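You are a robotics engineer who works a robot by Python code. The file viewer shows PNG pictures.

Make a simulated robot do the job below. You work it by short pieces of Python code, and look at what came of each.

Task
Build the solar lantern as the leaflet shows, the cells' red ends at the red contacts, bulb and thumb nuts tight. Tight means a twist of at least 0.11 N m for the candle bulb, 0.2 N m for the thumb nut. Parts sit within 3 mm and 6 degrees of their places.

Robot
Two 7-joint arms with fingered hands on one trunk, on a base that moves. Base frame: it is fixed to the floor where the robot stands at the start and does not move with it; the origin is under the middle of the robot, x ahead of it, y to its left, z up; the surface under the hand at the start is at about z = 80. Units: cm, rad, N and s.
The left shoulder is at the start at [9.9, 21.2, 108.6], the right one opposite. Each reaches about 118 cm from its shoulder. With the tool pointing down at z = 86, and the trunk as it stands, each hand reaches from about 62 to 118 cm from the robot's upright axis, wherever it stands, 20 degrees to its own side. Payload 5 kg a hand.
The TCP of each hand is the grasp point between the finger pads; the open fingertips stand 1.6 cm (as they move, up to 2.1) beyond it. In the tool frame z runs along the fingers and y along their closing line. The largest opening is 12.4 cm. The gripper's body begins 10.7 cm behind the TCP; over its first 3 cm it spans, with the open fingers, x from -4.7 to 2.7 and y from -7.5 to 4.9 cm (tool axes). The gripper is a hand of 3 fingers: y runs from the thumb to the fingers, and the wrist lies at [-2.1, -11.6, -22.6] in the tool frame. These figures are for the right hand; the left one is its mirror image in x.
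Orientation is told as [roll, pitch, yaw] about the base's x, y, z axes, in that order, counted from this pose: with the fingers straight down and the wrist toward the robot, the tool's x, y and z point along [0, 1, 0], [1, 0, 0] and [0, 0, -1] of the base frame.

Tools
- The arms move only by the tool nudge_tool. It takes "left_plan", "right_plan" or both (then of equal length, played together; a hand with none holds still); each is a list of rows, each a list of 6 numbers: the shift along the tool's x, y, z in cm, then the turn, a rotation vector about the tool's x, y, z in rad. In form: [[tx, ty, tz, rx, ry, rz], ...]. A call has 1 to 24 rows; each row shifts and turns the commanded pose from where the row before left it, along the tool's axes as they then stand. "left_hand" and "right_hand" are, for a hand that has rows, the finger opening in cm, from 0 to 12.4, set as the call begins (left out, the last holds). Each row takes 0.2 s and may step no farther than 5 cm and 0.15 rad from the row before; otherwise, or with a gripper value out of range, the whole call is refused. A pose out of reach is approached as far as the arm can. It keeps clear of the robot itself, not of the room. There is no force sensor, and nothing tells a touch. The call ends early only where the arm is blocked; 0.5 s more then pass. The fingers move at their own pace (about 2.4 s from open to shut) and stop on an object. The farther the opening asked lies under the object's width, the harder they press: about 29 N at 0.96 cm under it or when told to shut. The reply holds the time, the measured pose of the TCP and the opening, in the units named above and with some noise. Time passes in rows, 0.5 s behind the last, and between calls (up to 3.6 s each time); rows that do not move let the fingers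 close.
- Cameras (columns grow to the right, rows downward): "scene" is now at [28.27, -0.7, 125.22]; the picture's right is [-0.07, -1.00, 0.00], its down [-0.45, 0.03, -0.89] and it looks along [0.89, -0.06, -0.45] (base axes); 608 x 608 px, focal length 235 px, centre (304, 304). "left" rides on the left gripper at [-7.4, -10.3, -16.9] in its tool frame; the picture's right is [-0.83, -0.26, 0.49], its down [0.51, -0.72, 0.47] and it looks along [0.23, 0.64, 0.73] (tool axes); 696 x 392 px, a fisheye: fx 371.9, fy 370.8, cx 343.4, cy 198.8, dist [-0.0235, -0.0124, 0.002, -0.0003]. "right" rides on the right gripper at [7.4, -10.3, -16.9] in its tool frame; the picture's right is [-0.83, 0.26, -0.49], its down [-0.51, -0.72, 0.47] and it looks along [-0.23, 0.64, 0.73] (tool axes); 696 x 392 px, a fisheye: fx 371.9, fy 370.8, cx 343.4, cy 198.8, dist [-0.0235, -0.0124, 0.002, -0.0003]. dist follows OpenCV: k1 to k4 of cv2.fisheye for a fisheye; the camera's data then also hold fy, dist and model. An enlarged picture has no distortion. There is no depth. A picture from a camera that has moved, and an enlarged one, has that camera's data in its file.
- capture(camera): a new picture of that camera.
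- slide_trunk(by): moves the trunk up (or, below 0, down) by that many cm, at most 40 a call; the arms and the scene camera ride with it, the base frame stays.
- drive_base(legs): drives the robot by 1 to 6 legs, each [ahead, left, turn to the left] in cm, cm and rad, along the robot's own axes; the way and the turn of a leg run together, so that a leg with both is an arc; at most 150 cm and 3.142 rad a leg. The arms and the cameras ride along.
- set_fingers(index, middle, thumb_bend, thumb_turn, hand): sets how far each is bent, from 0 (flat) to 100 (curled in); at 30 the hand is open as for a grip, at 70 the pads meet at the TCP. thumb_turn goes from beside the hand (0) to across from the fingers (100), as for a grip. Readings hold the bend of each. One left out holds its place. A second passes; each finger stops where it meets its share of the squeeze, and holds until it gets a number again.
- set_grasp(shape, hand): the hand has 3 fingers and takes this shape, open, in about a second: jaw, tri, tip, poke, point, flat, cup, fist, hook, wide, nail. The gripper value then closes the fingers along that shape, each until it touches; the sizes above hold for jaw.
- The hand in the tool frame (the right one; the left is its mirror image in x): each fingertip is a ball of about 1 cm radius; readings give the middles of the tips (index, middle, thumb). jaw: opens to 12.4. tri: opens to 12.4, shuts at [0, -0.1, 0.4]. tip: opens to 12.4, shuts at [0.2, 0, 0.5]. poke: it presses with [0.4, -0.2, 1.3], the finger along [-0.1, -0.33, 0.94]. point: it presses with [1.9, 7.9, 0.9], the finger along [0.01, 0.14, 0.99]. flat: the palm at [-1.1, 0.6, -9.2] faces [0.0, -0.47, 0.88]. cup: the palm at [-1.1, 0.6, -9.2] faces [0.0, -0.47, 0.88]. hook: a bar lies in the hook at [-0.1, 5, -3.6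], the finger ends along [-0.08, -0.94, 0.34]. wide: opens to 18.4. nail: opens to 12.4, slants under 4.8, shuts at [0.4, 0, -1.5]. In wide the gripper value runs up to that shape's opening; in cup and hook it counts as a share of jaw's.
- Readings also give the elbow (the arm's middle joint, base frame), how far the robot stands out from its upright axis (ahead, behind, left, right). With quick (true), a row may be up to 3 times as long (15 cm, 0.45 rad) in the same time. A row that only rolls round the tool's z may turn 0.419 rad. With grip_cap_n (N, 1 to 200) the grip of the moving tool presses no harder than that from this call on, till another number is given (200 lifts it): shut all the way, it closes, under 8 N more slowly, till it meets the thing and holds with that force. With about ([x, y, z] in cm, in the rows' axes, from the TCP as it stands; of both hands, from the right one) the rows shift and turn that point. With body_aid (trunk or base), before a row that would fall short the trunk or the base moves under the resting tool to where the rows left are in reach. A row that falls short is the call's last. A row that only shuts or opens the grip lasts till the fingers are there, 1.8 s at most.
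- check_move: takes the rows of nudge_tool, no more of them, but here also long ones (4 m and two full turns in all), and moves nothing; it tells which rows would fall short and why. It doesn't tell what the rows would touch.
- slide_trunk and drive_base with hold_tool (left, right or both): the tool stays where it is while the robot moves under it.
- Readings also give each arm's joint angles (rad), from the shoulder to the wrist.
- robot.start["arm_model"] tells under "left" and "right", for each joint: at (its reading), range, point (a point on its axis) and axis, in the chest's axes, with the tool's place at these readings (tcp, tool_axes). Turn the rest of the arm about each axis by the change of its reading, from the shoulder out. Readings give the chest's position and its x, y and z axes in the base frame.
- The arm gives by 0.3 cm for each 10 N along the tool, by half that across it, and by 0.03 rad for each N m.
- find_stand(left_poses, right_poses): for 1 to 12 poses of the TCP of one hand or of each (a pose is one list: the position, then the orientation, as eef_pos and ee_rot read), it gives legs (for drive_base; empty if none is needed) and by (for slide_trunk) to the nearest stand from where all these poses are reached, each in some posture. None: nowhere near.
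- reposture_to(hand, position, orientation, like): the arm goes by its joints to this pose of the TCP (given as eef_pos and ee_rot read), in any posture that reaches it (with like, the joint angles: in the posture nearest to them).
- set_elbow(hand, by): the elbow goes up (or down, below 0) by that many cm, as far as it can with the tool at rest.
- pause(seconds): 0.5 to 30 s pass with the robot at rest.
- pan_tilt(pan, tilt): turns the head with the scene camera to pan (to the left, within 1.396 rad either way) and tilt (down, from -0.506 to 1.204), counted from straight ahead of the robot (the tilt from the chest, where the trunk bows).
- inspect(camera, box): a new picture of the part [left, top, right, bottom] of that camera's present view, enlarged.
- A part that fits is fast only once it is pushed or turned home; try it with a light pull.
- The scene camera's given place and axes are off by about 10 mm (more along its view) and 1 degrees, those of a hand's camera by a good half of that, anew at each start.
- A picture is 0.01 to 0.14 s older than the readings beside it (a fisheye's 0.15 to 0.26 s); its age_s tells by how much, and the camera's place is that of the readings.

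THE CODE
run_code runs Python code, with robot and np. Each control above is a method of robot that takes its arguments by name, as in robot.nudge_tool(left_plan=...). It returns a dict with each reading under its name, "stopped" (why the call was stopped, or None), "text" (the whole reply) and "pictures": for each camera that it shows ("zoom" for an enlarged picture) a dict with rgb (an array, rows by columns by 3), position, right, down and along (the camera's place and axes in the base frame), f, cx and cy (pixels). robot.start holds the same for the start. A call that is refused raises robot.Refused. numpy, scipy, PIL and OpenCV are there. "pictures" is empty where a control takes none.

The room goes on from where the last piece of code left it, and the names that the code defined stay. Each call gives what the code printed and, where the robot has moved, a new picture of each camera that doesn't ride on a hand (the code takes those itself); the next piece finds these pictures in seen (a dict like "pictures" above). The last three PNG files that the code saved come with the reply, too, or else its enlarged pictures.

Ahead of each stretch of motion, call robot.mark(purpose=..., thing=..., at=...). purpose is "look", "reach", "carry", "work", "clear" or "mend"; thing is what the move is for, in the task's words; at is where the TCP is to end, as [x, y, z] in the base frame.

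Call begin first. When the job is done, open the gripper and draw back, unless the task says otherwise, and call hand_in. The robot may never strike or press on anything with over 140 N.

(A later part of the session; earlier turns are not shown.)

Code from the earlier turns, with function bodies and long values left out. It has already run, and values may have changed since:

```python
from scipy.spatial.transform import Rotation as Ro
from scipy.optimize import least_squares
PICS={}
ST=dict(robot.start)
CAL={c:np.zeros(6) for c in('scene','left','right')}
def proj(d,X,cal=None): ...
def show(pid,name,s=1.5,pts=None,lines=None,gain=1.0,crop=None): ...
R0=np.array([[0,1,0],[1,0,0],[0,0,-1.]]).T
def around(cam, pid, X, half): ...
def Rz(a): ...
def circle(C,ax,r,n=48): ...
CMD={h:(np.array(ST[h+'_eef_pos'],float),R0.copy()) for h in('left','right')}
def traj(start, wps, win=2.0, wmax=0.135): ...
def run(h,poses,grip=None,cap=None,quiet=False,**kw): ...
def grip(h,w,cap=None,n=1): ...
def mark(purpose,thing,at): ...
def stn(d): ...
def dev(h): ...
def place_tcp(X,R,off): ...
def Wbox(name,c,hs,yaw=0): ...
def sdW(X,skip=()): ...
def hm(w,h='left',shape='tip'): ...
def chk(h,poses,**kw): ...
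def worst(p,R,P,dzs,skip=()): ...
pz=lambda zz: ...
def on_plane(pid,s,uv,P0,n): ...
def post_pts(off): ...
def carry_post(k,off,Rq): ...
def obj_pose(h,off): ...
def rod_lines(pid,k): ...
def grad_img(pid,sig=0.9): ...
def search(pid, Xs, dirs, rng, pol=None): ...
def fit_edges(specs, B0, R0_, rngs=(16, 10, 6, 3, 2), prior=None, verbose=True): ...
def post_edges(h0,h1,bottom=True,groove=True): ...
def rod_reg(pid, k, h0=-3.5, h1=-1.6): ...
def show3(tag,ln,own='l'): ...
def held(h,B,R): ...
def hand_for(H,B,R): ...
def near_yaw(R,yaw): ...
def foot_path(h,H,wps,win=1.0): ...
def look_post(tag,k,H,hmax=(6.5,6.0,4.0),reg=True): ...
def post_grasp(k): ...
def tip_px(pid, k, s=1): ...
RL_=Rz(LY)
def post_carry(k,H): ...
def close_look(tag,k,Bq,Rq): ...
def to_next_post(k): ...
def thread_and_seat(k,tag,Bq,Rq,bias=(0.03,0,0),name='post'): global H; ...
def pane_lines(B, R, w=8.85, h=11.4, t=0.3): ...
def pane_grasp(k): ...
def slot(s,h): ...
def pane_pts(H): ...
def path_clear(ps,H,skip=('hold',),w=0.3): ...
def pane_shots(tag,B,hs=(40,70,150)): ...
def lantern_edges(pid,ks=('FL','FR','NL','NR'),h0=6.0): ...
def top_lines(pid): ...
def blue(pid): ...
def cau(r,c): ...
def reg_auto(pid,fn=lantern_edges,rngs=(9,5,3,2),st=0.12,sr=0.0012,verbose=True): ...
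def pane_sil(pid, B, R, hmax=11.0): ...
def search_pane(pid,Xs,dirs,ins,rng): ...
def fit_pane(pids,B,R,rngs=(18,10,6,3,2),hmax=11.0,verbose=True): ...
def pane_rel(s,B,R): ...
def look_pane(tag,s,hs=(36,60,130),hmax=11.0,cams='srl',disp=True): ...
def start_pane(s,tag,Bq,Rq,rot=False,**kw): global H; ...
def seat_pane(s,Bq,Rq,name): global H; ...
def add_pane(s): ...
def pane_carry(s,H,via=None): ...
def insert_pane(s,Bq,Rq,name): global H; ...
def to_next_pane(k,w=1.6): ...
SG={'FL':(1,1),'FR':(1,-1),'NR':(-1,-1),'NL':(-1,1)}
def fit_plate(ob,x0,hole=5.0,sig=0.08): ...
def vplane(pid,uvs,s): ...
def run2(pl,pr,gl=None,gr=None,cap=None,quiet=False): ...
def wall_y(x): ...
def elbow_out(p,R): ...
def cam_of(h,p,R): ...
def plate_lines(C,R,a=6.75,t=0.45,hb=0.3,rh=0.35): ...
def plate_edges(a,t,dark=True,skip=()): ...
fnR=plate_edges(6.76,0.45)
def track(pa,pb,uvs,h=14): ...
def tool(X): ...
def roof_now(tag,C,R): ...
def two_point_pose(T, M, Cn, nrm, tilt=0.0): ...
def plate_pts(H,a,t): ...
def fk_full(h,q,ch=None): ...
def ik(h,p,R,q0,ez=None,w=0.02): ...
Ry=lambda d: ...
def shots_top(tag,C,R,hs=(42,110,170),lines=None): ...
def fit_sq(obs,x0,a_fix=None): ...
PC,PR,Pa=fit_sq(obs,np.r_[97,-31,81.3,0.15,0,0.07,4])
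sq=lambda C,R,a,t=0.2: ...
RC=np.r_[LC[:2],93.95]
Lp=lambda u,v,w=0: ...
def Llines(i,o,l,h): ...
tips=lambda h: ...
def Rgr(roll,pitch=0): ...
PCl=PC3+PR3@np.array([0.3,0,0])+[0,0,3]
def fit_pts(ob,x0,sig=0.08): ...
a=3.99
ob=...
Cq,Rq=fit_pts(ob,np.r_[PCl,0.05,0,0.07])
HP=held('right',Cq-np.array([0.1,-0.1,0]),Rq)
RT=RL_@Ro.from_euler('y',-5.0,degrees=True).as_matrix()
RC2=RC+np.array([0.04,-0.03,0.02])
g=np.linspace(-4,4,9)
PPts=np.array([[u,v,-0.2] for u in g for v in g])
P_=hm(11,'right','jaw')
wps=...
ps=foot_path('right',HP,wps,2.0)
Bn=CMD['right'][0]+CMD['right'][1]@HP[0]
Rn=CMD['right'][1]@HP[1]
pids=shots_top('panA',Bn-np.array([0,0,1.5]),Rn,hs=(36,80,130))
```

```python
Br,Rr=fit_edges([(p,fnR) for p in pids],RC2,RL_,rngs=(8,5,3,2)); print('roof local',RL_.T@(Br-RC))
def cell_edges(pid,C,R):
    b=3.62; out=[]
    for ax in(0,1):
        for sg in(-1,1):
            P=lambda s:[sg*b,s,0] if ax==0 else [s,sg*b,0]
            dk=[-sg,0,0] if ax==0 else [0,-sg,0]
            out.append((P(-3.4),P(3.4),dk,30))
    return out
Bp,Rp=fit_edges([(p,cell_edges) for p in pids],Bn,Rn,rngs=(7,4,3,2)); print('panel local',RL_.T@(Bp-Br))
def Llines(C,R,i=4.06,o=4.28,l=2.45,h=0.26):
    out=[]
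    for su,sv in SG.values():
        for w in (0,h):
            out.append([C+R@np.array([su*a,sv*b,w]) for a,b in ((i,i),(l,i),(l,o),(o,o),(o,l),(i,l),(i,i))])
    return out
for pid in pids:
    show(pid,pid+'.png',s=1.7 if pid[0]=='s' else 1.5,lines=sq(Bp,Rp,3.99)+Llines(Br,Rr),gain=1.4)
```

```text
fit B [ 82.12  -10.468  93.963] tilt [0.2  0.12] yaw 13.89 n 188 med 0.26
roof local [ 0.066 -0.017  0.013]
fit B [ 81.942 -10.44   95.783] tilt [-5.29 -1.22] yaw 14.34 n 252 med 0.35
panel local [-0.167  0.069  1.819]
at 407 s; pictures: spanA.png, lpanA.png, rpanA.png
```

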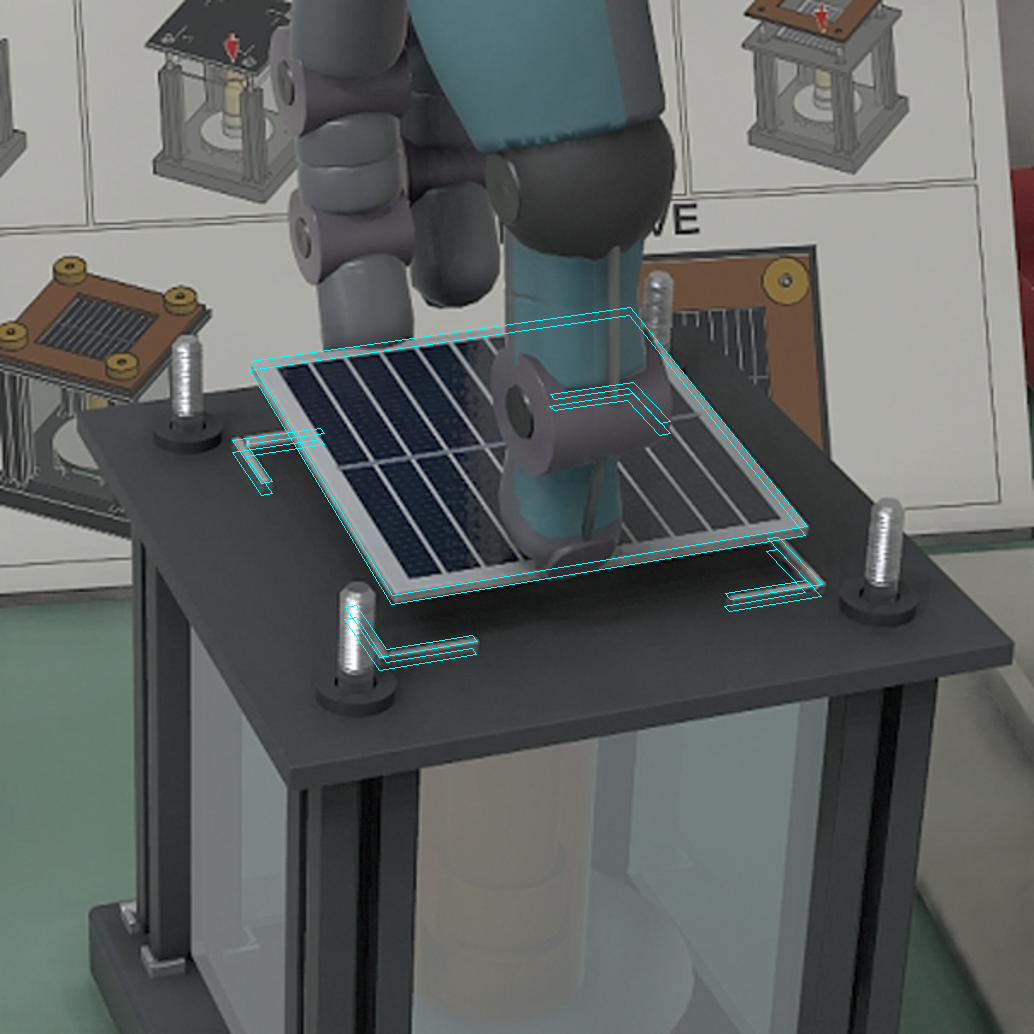

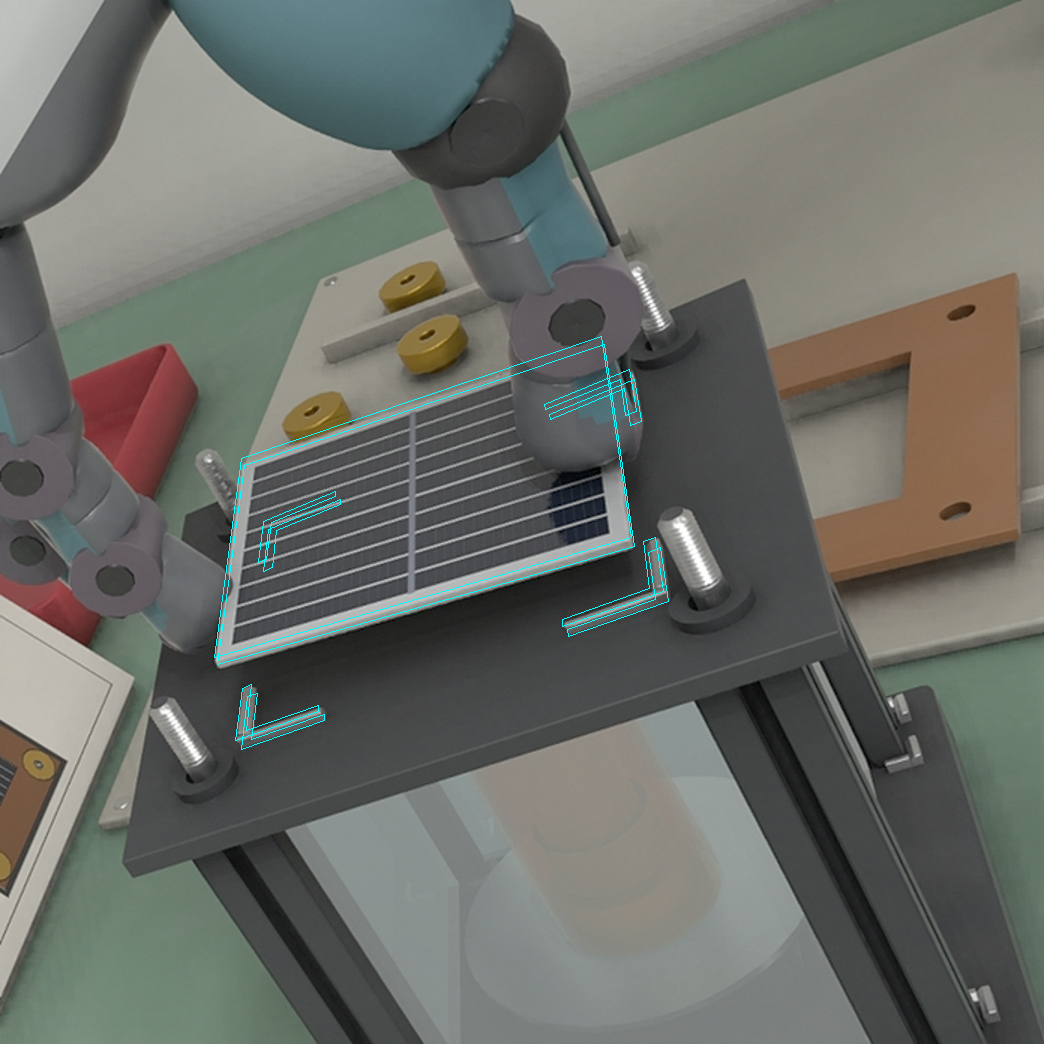

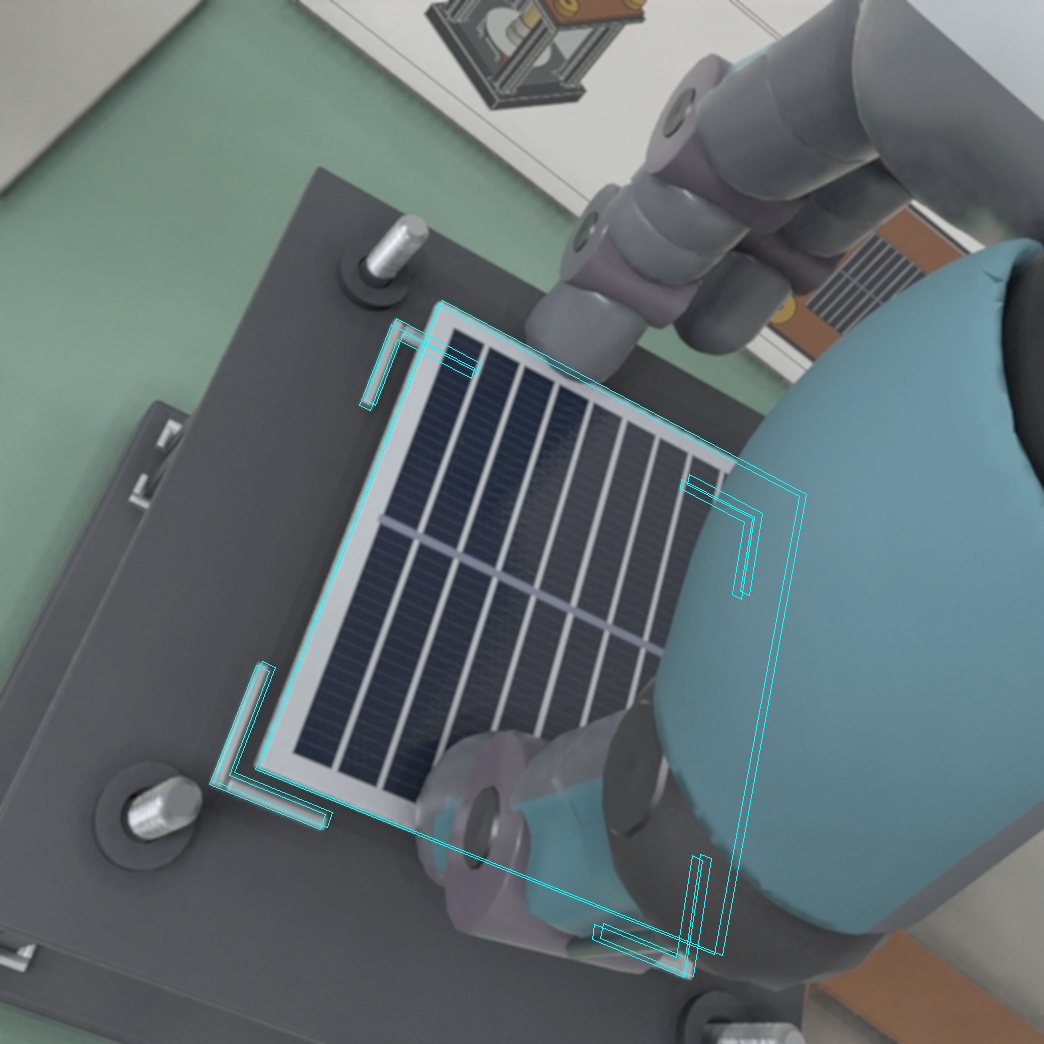

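```python
p0,Rc=CMD['right']
d=RL_@np.array([0.11,-0.06,0]); Rn_=Rz(np.radians(-0.35))@Rc
mark('carry','solar panel',p0+d+[0,0,-1.17])
ps=[(p0+d*min(1,s*2.5)+np.array([0,0,-1.17*s]),Rn_) for s in(0.25,0.55,0.8,1.0)]
r=run('right',ps+[ps[-1]]); dev('right'); print(ST['right_fingertips'])
Bn=Bp+d+[0,0,-1.17]; Rn=Rz(np.radians(-0.35))@Rp
pids=shots_top('panB',Bn-np.array([0,0,0.5]),Rn,hs=(30,62,120))
Br2,Rr2=fit_edges([(p,fnR) for p in pids[:2]],Br,Rr,rngs=(5,3,2))
Bp2,Rp2=fit_edges([(p,cell_edges) for p in pids],Bn,Rn,rngs=(7,4,3,2)); print('panel local',RL_.T@(Bp2-Br))
for pid in pids:
    show(pid,pid+'.png',s=1.7 if pid[0]=='s' else 1.5,gain=1.4)
```

```text
right t 407.9 pos [82.65 -9.81 95.77] err [0.22  0.034 0.157] rot err(deg) [ 0.066 -0.141 -0.08 ] w 6.87 stopped None
  dev right [82.553 -9.936 95.587] off [ 0.123 -0.092 -0.026] [ 0.154 -0.219 -0.104]
[[1.02, 4.24, 0.64], [-1.59, 6.65, 0.54], [-0.01, -4.09, 0.39]]
  reg spanB [-0.077  0.048  0.017] [-0.    0.   -0.01] n 58 med 0.51
  reg lpanB [-0.101 -0.01  -0.021] [ 0.    0.02 -0.04] n 50 med 0.5
  reg rpanB [-0.021  0.044  0.004] [0.   0.   0.01] n 26 med 0.28
fit B [ 82.127 -10.48   93.999] tilt [-0.21  0.14] yaw 13.77 n 145 med 0.26
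fit B [ 82.146 -10.542  94.754] tilt [-5.43 -1.69] yaw 14.22 n 273 med 0.28
panel local [ 0.007 -0.078  0.791]
at 408 s; pictures: scene, spanB.png, lpanB.png, rpanB.png
```

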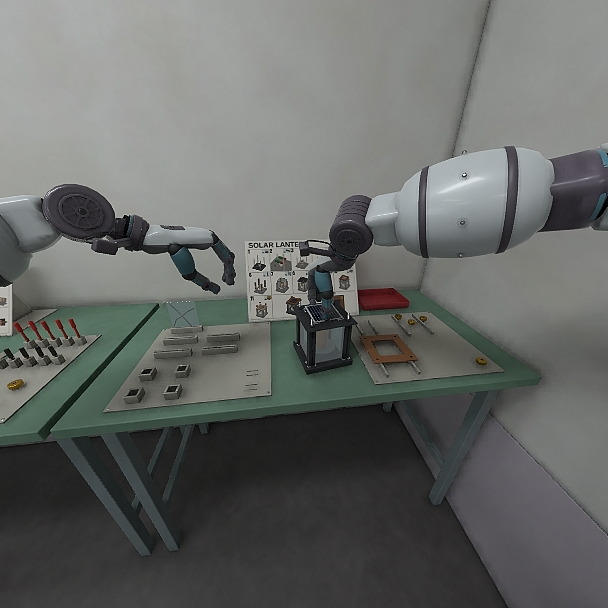

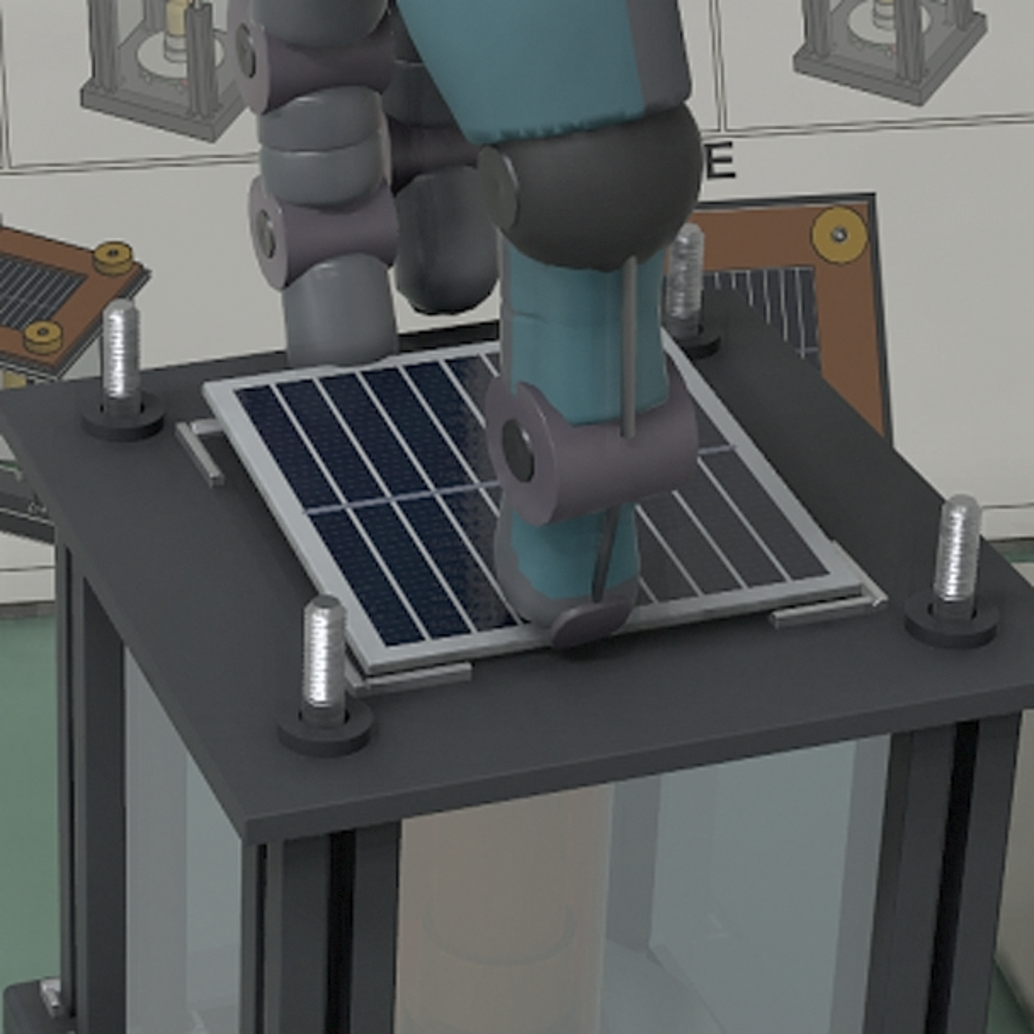

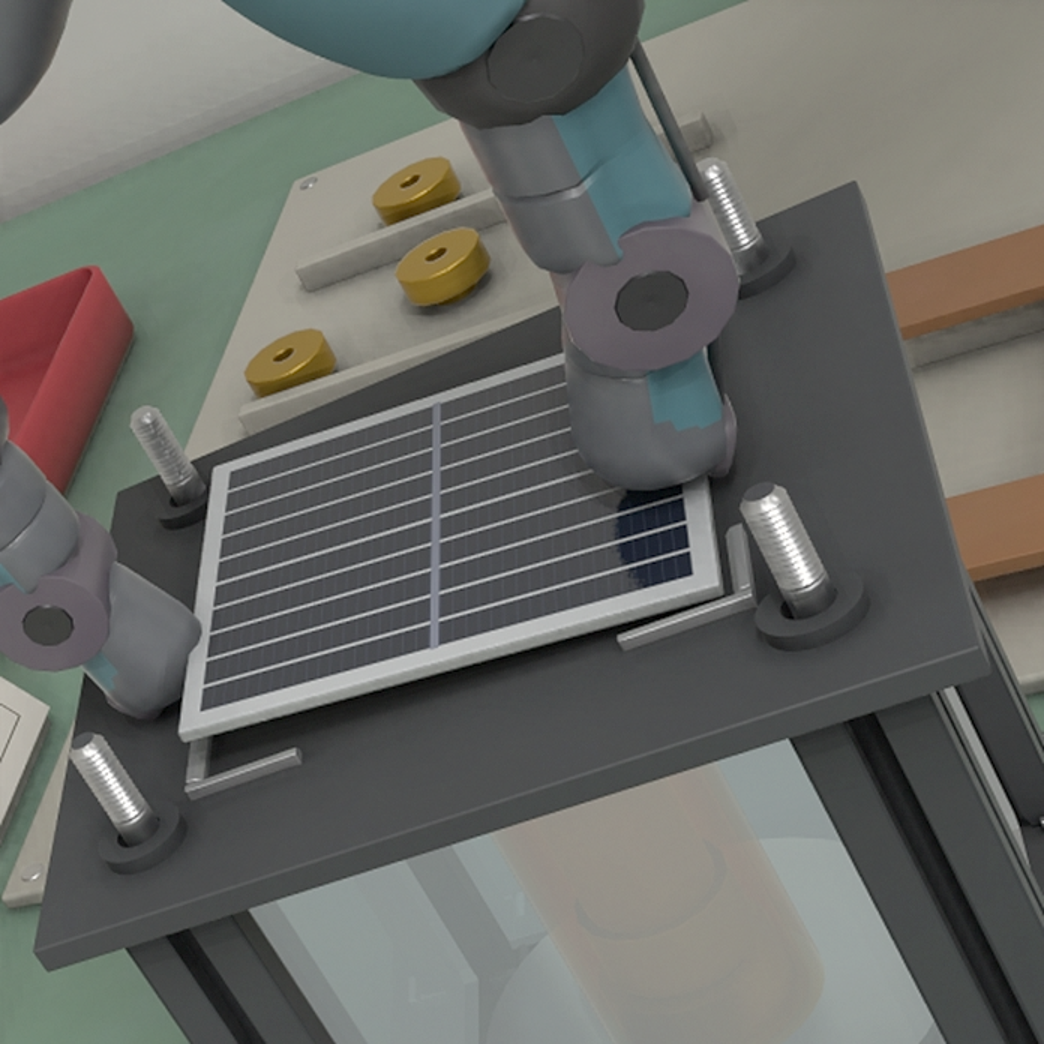

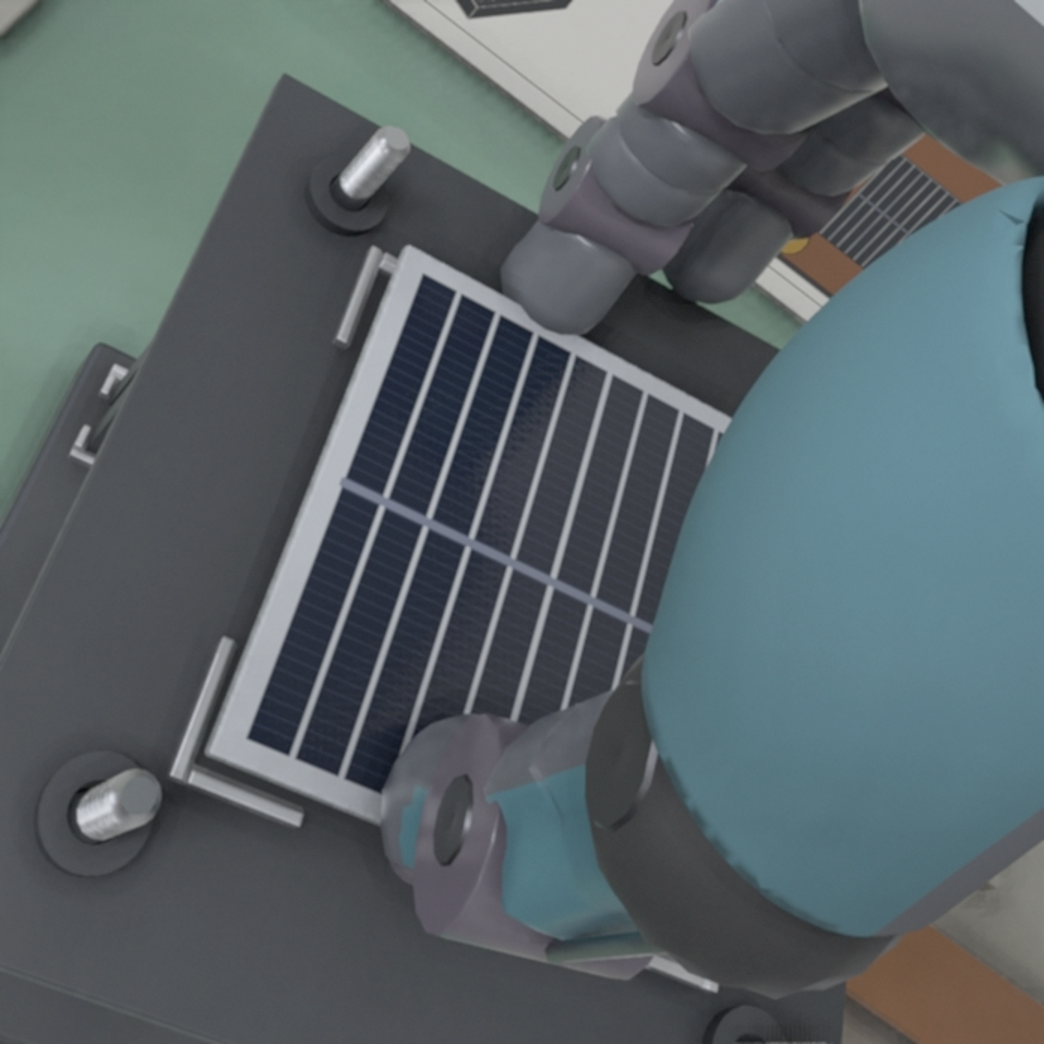

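```python
p0,Rc=CMD['right']
d=RL_@np.array([-0.07,0.05,-0.17])
r=run('right',[(p0+d*0.6,Rc),(p0+d,Rc)]); dev('right')
mark('clear','solar panel',CMD['right'][0])
r=grip('right',9.0,None,2); dev('right')
pids=shots_top('panC',Br,Rr,hs=(30,62,120))
Bp2,Rp2=fit_edges([(p,cell_edges) for p in pids],Br+[0,0,0.2],Rr,rngs=(12,7,4,3,2)); print('panel local',RL_.T@(Bp2-Br))
for pid in pids:
    show(pid,pid+'.png',s=1.7 if pid[0]=='s' else 1.5,gain=1.4)
```

```text
right t 408.5 pos [82.5  -9.9  95.72] err [ 0.149 -0.088  0.277] rot err(deg) [ 0.109 -0.366 -0.137] w 6.88 stopped None
  dev right [82.509 -9.872 95.726] off [ 0.159 -0.06   0.283] [ 0.155 -0.52  -0.138]
right t 410.2 pos [82.47 -9.88 95.42] err [ 0.119 -0.068 -0.023] rot err(deg) [-0.103 -0.173 -0.02 ] w 9.93 stopped None
  tips [[0.81, 5.63, 0.53], [-1.5, 6.61, 0.59], [0.05, -5.56, 0.38]] bend [40.0, 34.0, 39.0, 99.0]
  dev right [82.385 -9.773 95.483] off [0.034 0.039 0.04 ] [ 0.045 -0.199 -0.027]
  reg spanC [-0.036  0.037  0.066] [-0.01 -0.02 -0.  ] n 49 med 0.43
  reg lpanC [-0.079  0.    -0.01 ] [-0.    0.02 -0.04] n 54 med 0.36
  reg rpanC [ 0.06  -0.038  0.044] [-0.   -0.01  0.  ] n 19 med 0.47
fit B [ 82.006 -10.552  94.261] tilt [-0.68 -0.46] yaw 14.36 n 260 med 0.41
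panel local [-0.132 -0.055  0.298]
at 411 s; pictures: scene, spanC.png, lpanC.png, rpanC.png
```

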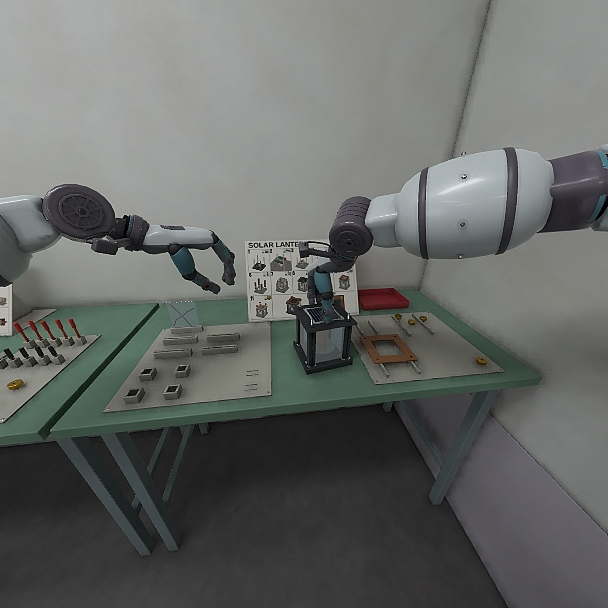

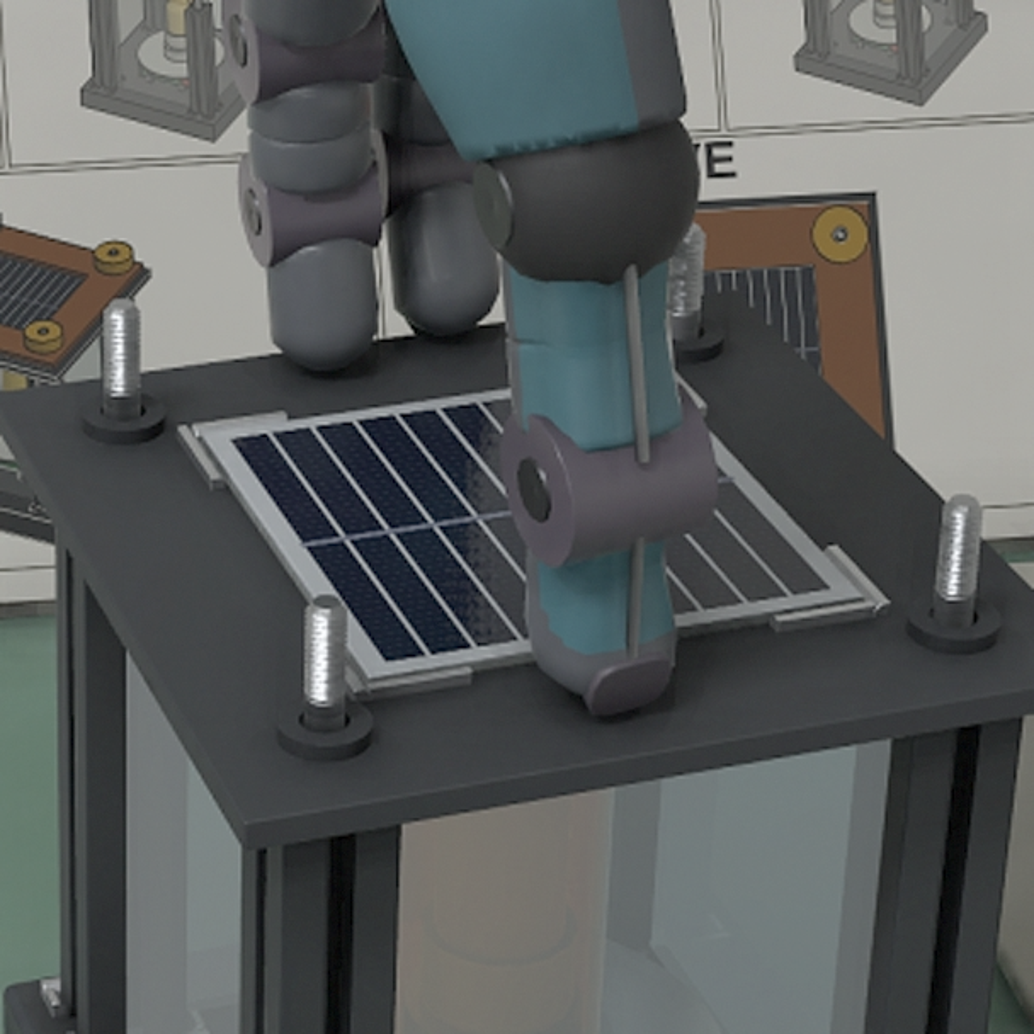

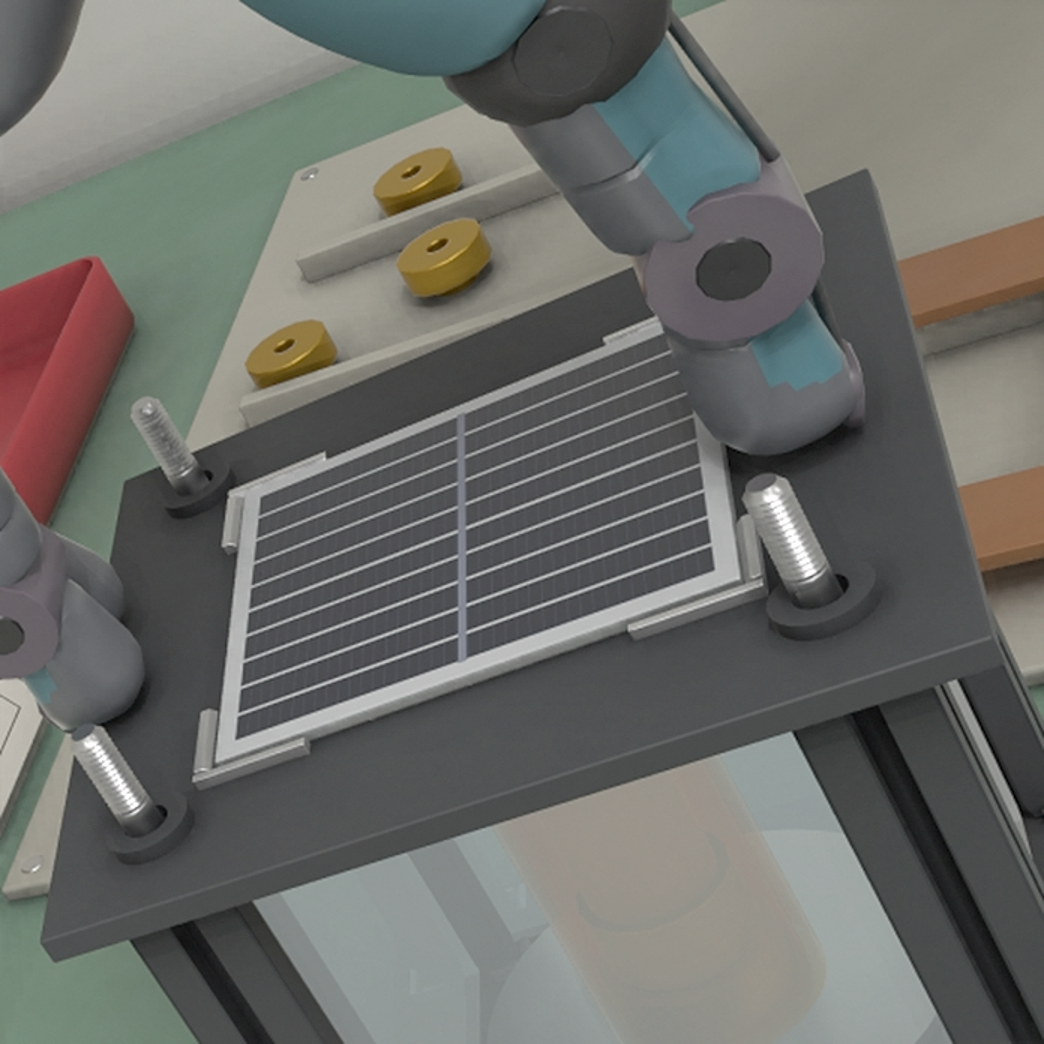

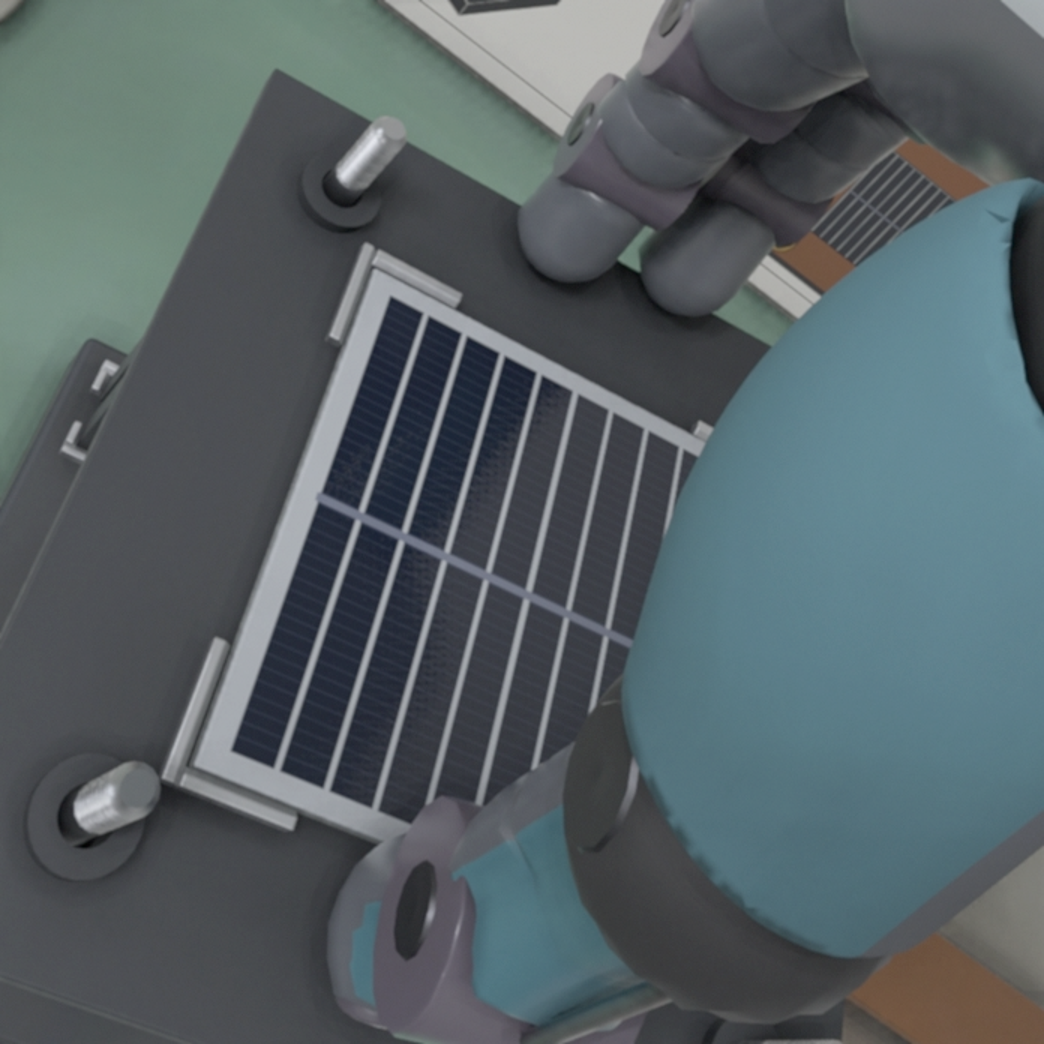

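```python
FC=np.array([82.4,-30.42,81.8]); FRm=Rz(np.radians(3.1))
around('scene','sf1',FC,33); around('left','lf1',FC+[-3,0,0],55)
def frame_lines(C,R,a=6.25,b=3.3,t=0.3,rh=0.4):
    P=lambda u,v,w:C+R@np.array([u,v,w])
    return [[P(k,k,w),P(k,-k,w),P(-k,-k,w),P(-k,k,w),P(k,k,w)] for w in(0,-t) for k in(a,b)]+[circle(P(5*u,5*v,0),R[:,2],rh,24) for u,v in SG.values()]
show('sf1','a.png',s=1.7,lines=frame_lines(FC,FRm),gain=1.2); show('lf1','b.png',s=1.5,lines=frame_lines(FC,FRm),gain=1.2); show('lx_frame','c.png',s=1.5,lines=frame_lines(FC,FRm),gain=1.2)
```

```text
at 411 s; pictures: a.png, b.png, c.png
```

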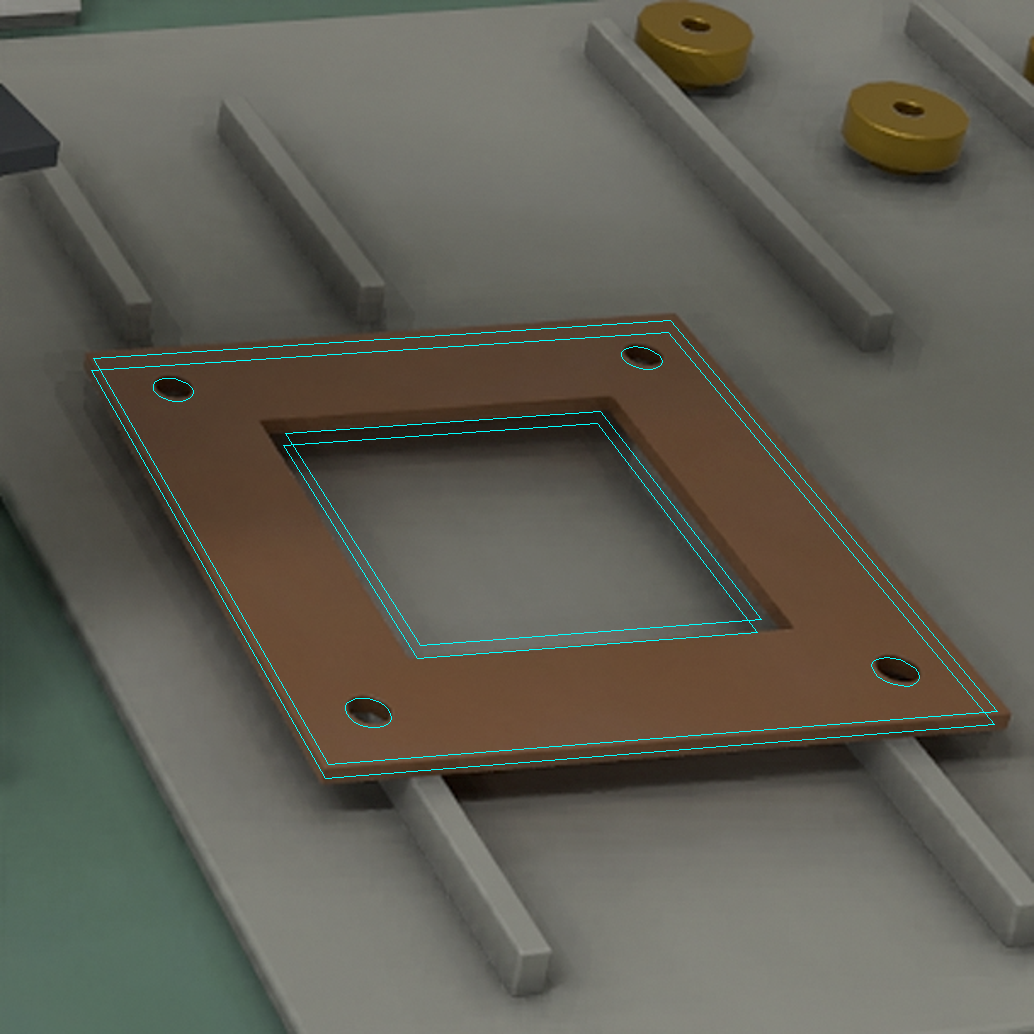

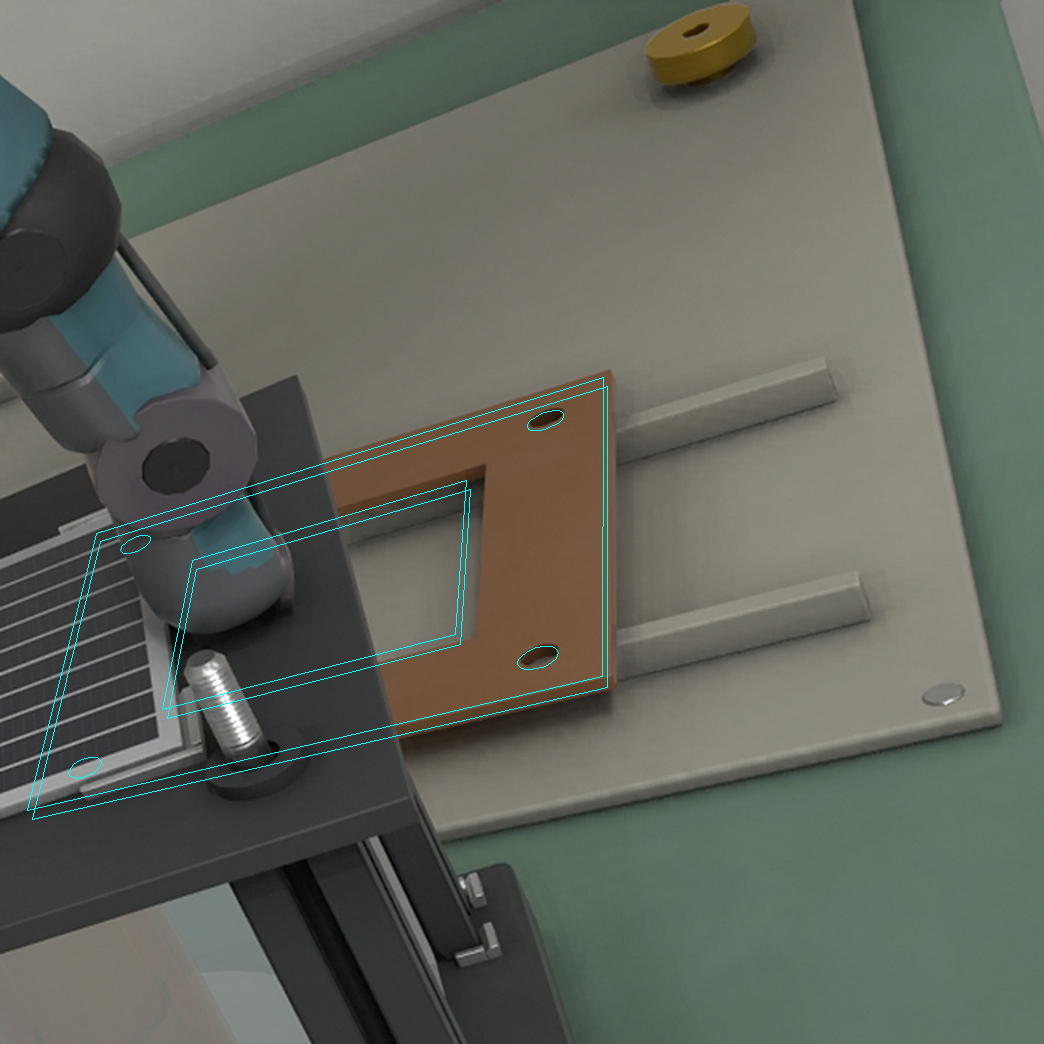

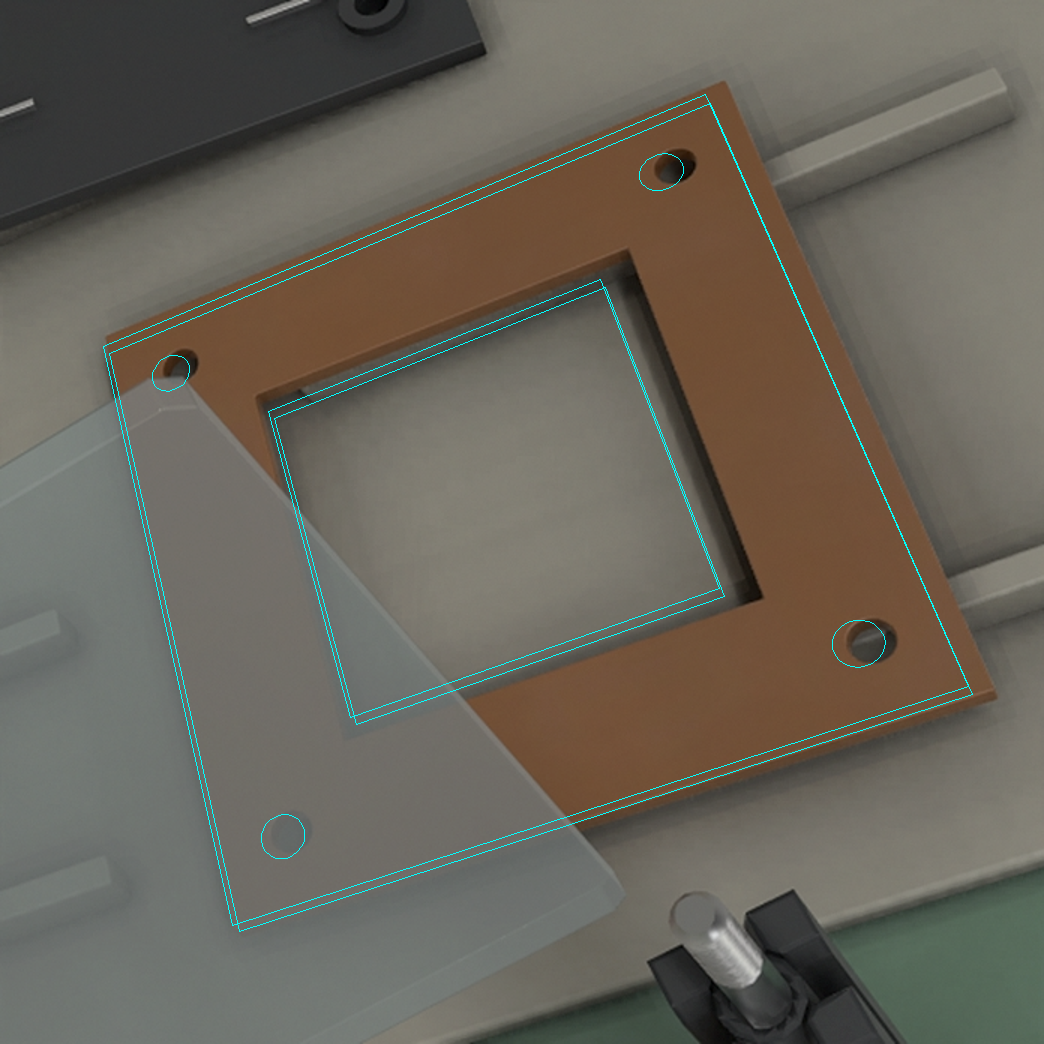

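```python
def fit_frame(ob,x0):
    def f(x):
        R=Rz(x[3]); out=[]
        for pid,(s,L) in ob.items():
            for kind,k,uv in L:
                a={'o':x[4],'w':x[5],'b':x[4],'h':5.0}[kind]; X=np.r_[np.array(SG[k])*a,-x[6] if kind=='b' else 0]
                out+=list(proj(pid,x[:3]+R@X)*s-np.array(uv)-0.5)
        return np.array(out)
    q=least_squares(f,x0); print(np.round(q.x,3),np.degrees(q.x[3]),'rms',np.sqrt(np.mean(q.fun**2))); return q.x
xf=fit_frame({'sf1':(1.7,[('o','FL',(85,354)),('o','FR',(677,314)),('o','NR',(1010,716)),('o','NL',(322,771)),('b','NR',(1007,731)),('b','NL',(322,784)),('w','FL',(260,421)),('w','FR',(612,398)),('w','NR',(794,628)),('w','NL',(409,660)),('h','FL',(173,388)),('h','FR',(642,356)),('h','NR',(896,670)),('h','NL',(368,711))]),
 'lf1':(1.5,[('o','NR',(611,371)),('o','NL',(616,680)),('w','NR',(486,464)),('w','NL',(474,638)),('h','NR',(546,420)),('h','NL',(538,656))])},np.r_[FC,0.054,6.4,3.6,0.3])
FC=xf[:3]; FRm=Rz(xf[3]); Fa,Fb,Ft=xf[4:]
Wbox('railP',[96.2,-30.45,80.95],[5.0,0.33,0.5],np.radians(3.9)); Wbox('railP2',[95.8,-25.0,80.95],[5.0,0.33,0.5],np.radians(3.9))
Rg=FRm@R0
JOFF=np.array([-0.2,-0.05,0.48])
Xg=FC+FRm@np.array([(Fa+Fb)/2,0,-Ft/2]); pg=place_tcp(Xg,Rg,JOFF); print(pg)
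print(worst(pg,Rg,hm(4.2,'right','jaw'),[0,1,2],skip=('frame',)))
p0,Rc=CMD['right']
wps=[(p0+[0,0,4.3],Rc,2.0),(np.array([86,-25,99.0]),Rg,4.2),(pg+[0,0,9],Rg,4.0),(pg+[0,0,5.5],Rg,2.5)]
ps=traj(CMD['right'],wps,2.0); print(len(ps)); chk('right',ps+[(pg,Rg)])
P_=hm(9,'right','jaw'); print([(worst(p,R,P_,[0])[0][1]) for p,R in ps],min(elbow_out(p,R)[1] for p,R in ps+[(pg,Rg)]))
```

```text
[ 82.374 -30.414  81.848   0.053   6.407   3.698   0.326] 3.0650681794639083 rms 1.176638460688964
[ 87.459 -29.941  82.165]
[('mid', (-0.02, 'railP')), ('itip', (0.79, 'railP')), ('idist', (0.88, 'railP'))]
12
every row is in reach
right fingertips at the last pose, as now bent (base frame): [[92.8, -28.8, 81.7], [93.8, -31.2, 81.7], [82.4, -30.3, 81.8]]
[(0.07, 'roof'), (1.51, 'roof'), (2.61, 'rodFR'), (1.79, 'rodFR'), (1.7, 'rodNR'), (4.04, 'rodNR'), (6.4, 'roof'), (8.13, 'roof'), (9.48, 'frame'), (6.65, 'frame'), (4.79, 'frame'), (4.18, 'frame')] 4.4
at 411 s; pictures: scene
```

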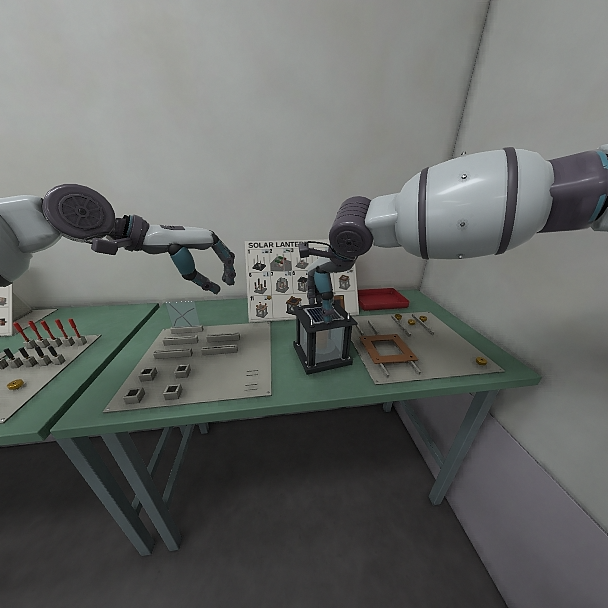

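```python
Xg=FC+FRm@np.array([(Fa+Fb)/2-0.2,-0.25,-Ft/2]); pg=place_tcp(Xg,Rg,JOFF); print(pg,worst(pg,Rg,hm(3.8,'right','jaw'),[0,1,2],skip=('frame',)))
wps=[(p0+[0,0,4.5],Rc,2.0),(np.array([86,-25,99.0]),Rg,4.2),(pg+[0,0,9],Rg,4.0),(pg+[0,0,5.5],Rg,2.5)]
ps=traj(CMD['right'],wps,2.0)
mark('reach','frame',pg)
r=run('right',ps+[ps[-1]]); dev('right'); print(ST['right_elbow'],ST['right_joint angles'],ST['stands out'])
around('right','rf2',FC+[2,0,0],150); around('left','lpanD',Br,60); around('scene','spanD',Br,28)
show('rf2','a.png',s=1.5,lines=frame_lines(FC,FRm,Fa,Fb,Ft,0.38),gain=1.2); show('lpanD','b.png',s=1.5,gain=1.4); show('spanD','c.png',s=1.7,gain=1.4)
```

```text
[ 87.272 -30.202  82.165] [('mid', (0.24, 'railP')), ('itip', (0.76, 'railP')), ('idist', (0.88, 'railP'))]
right t 413.4 pos [ 87.4  -30.33  87.81] err [ 0.128 -0.128  0.145] rot err(deg) [ 0.051  0.117 -0.258] w 9.01 stopped None
  dev right [ 87.358 -30.291  87.735] off [ 0.086 -0.089  0.07 ] [ 0.174  0.132 -0.119]
[39.93, -56.82, 120.48] [-0.494, 2.246, 0.977, 1.67, 1.342, -0.824, 0.852] [96.6, 29.7, 68.9, 66.1]
at 413 s; pictures: scene, a.png, b.png, c.png
```

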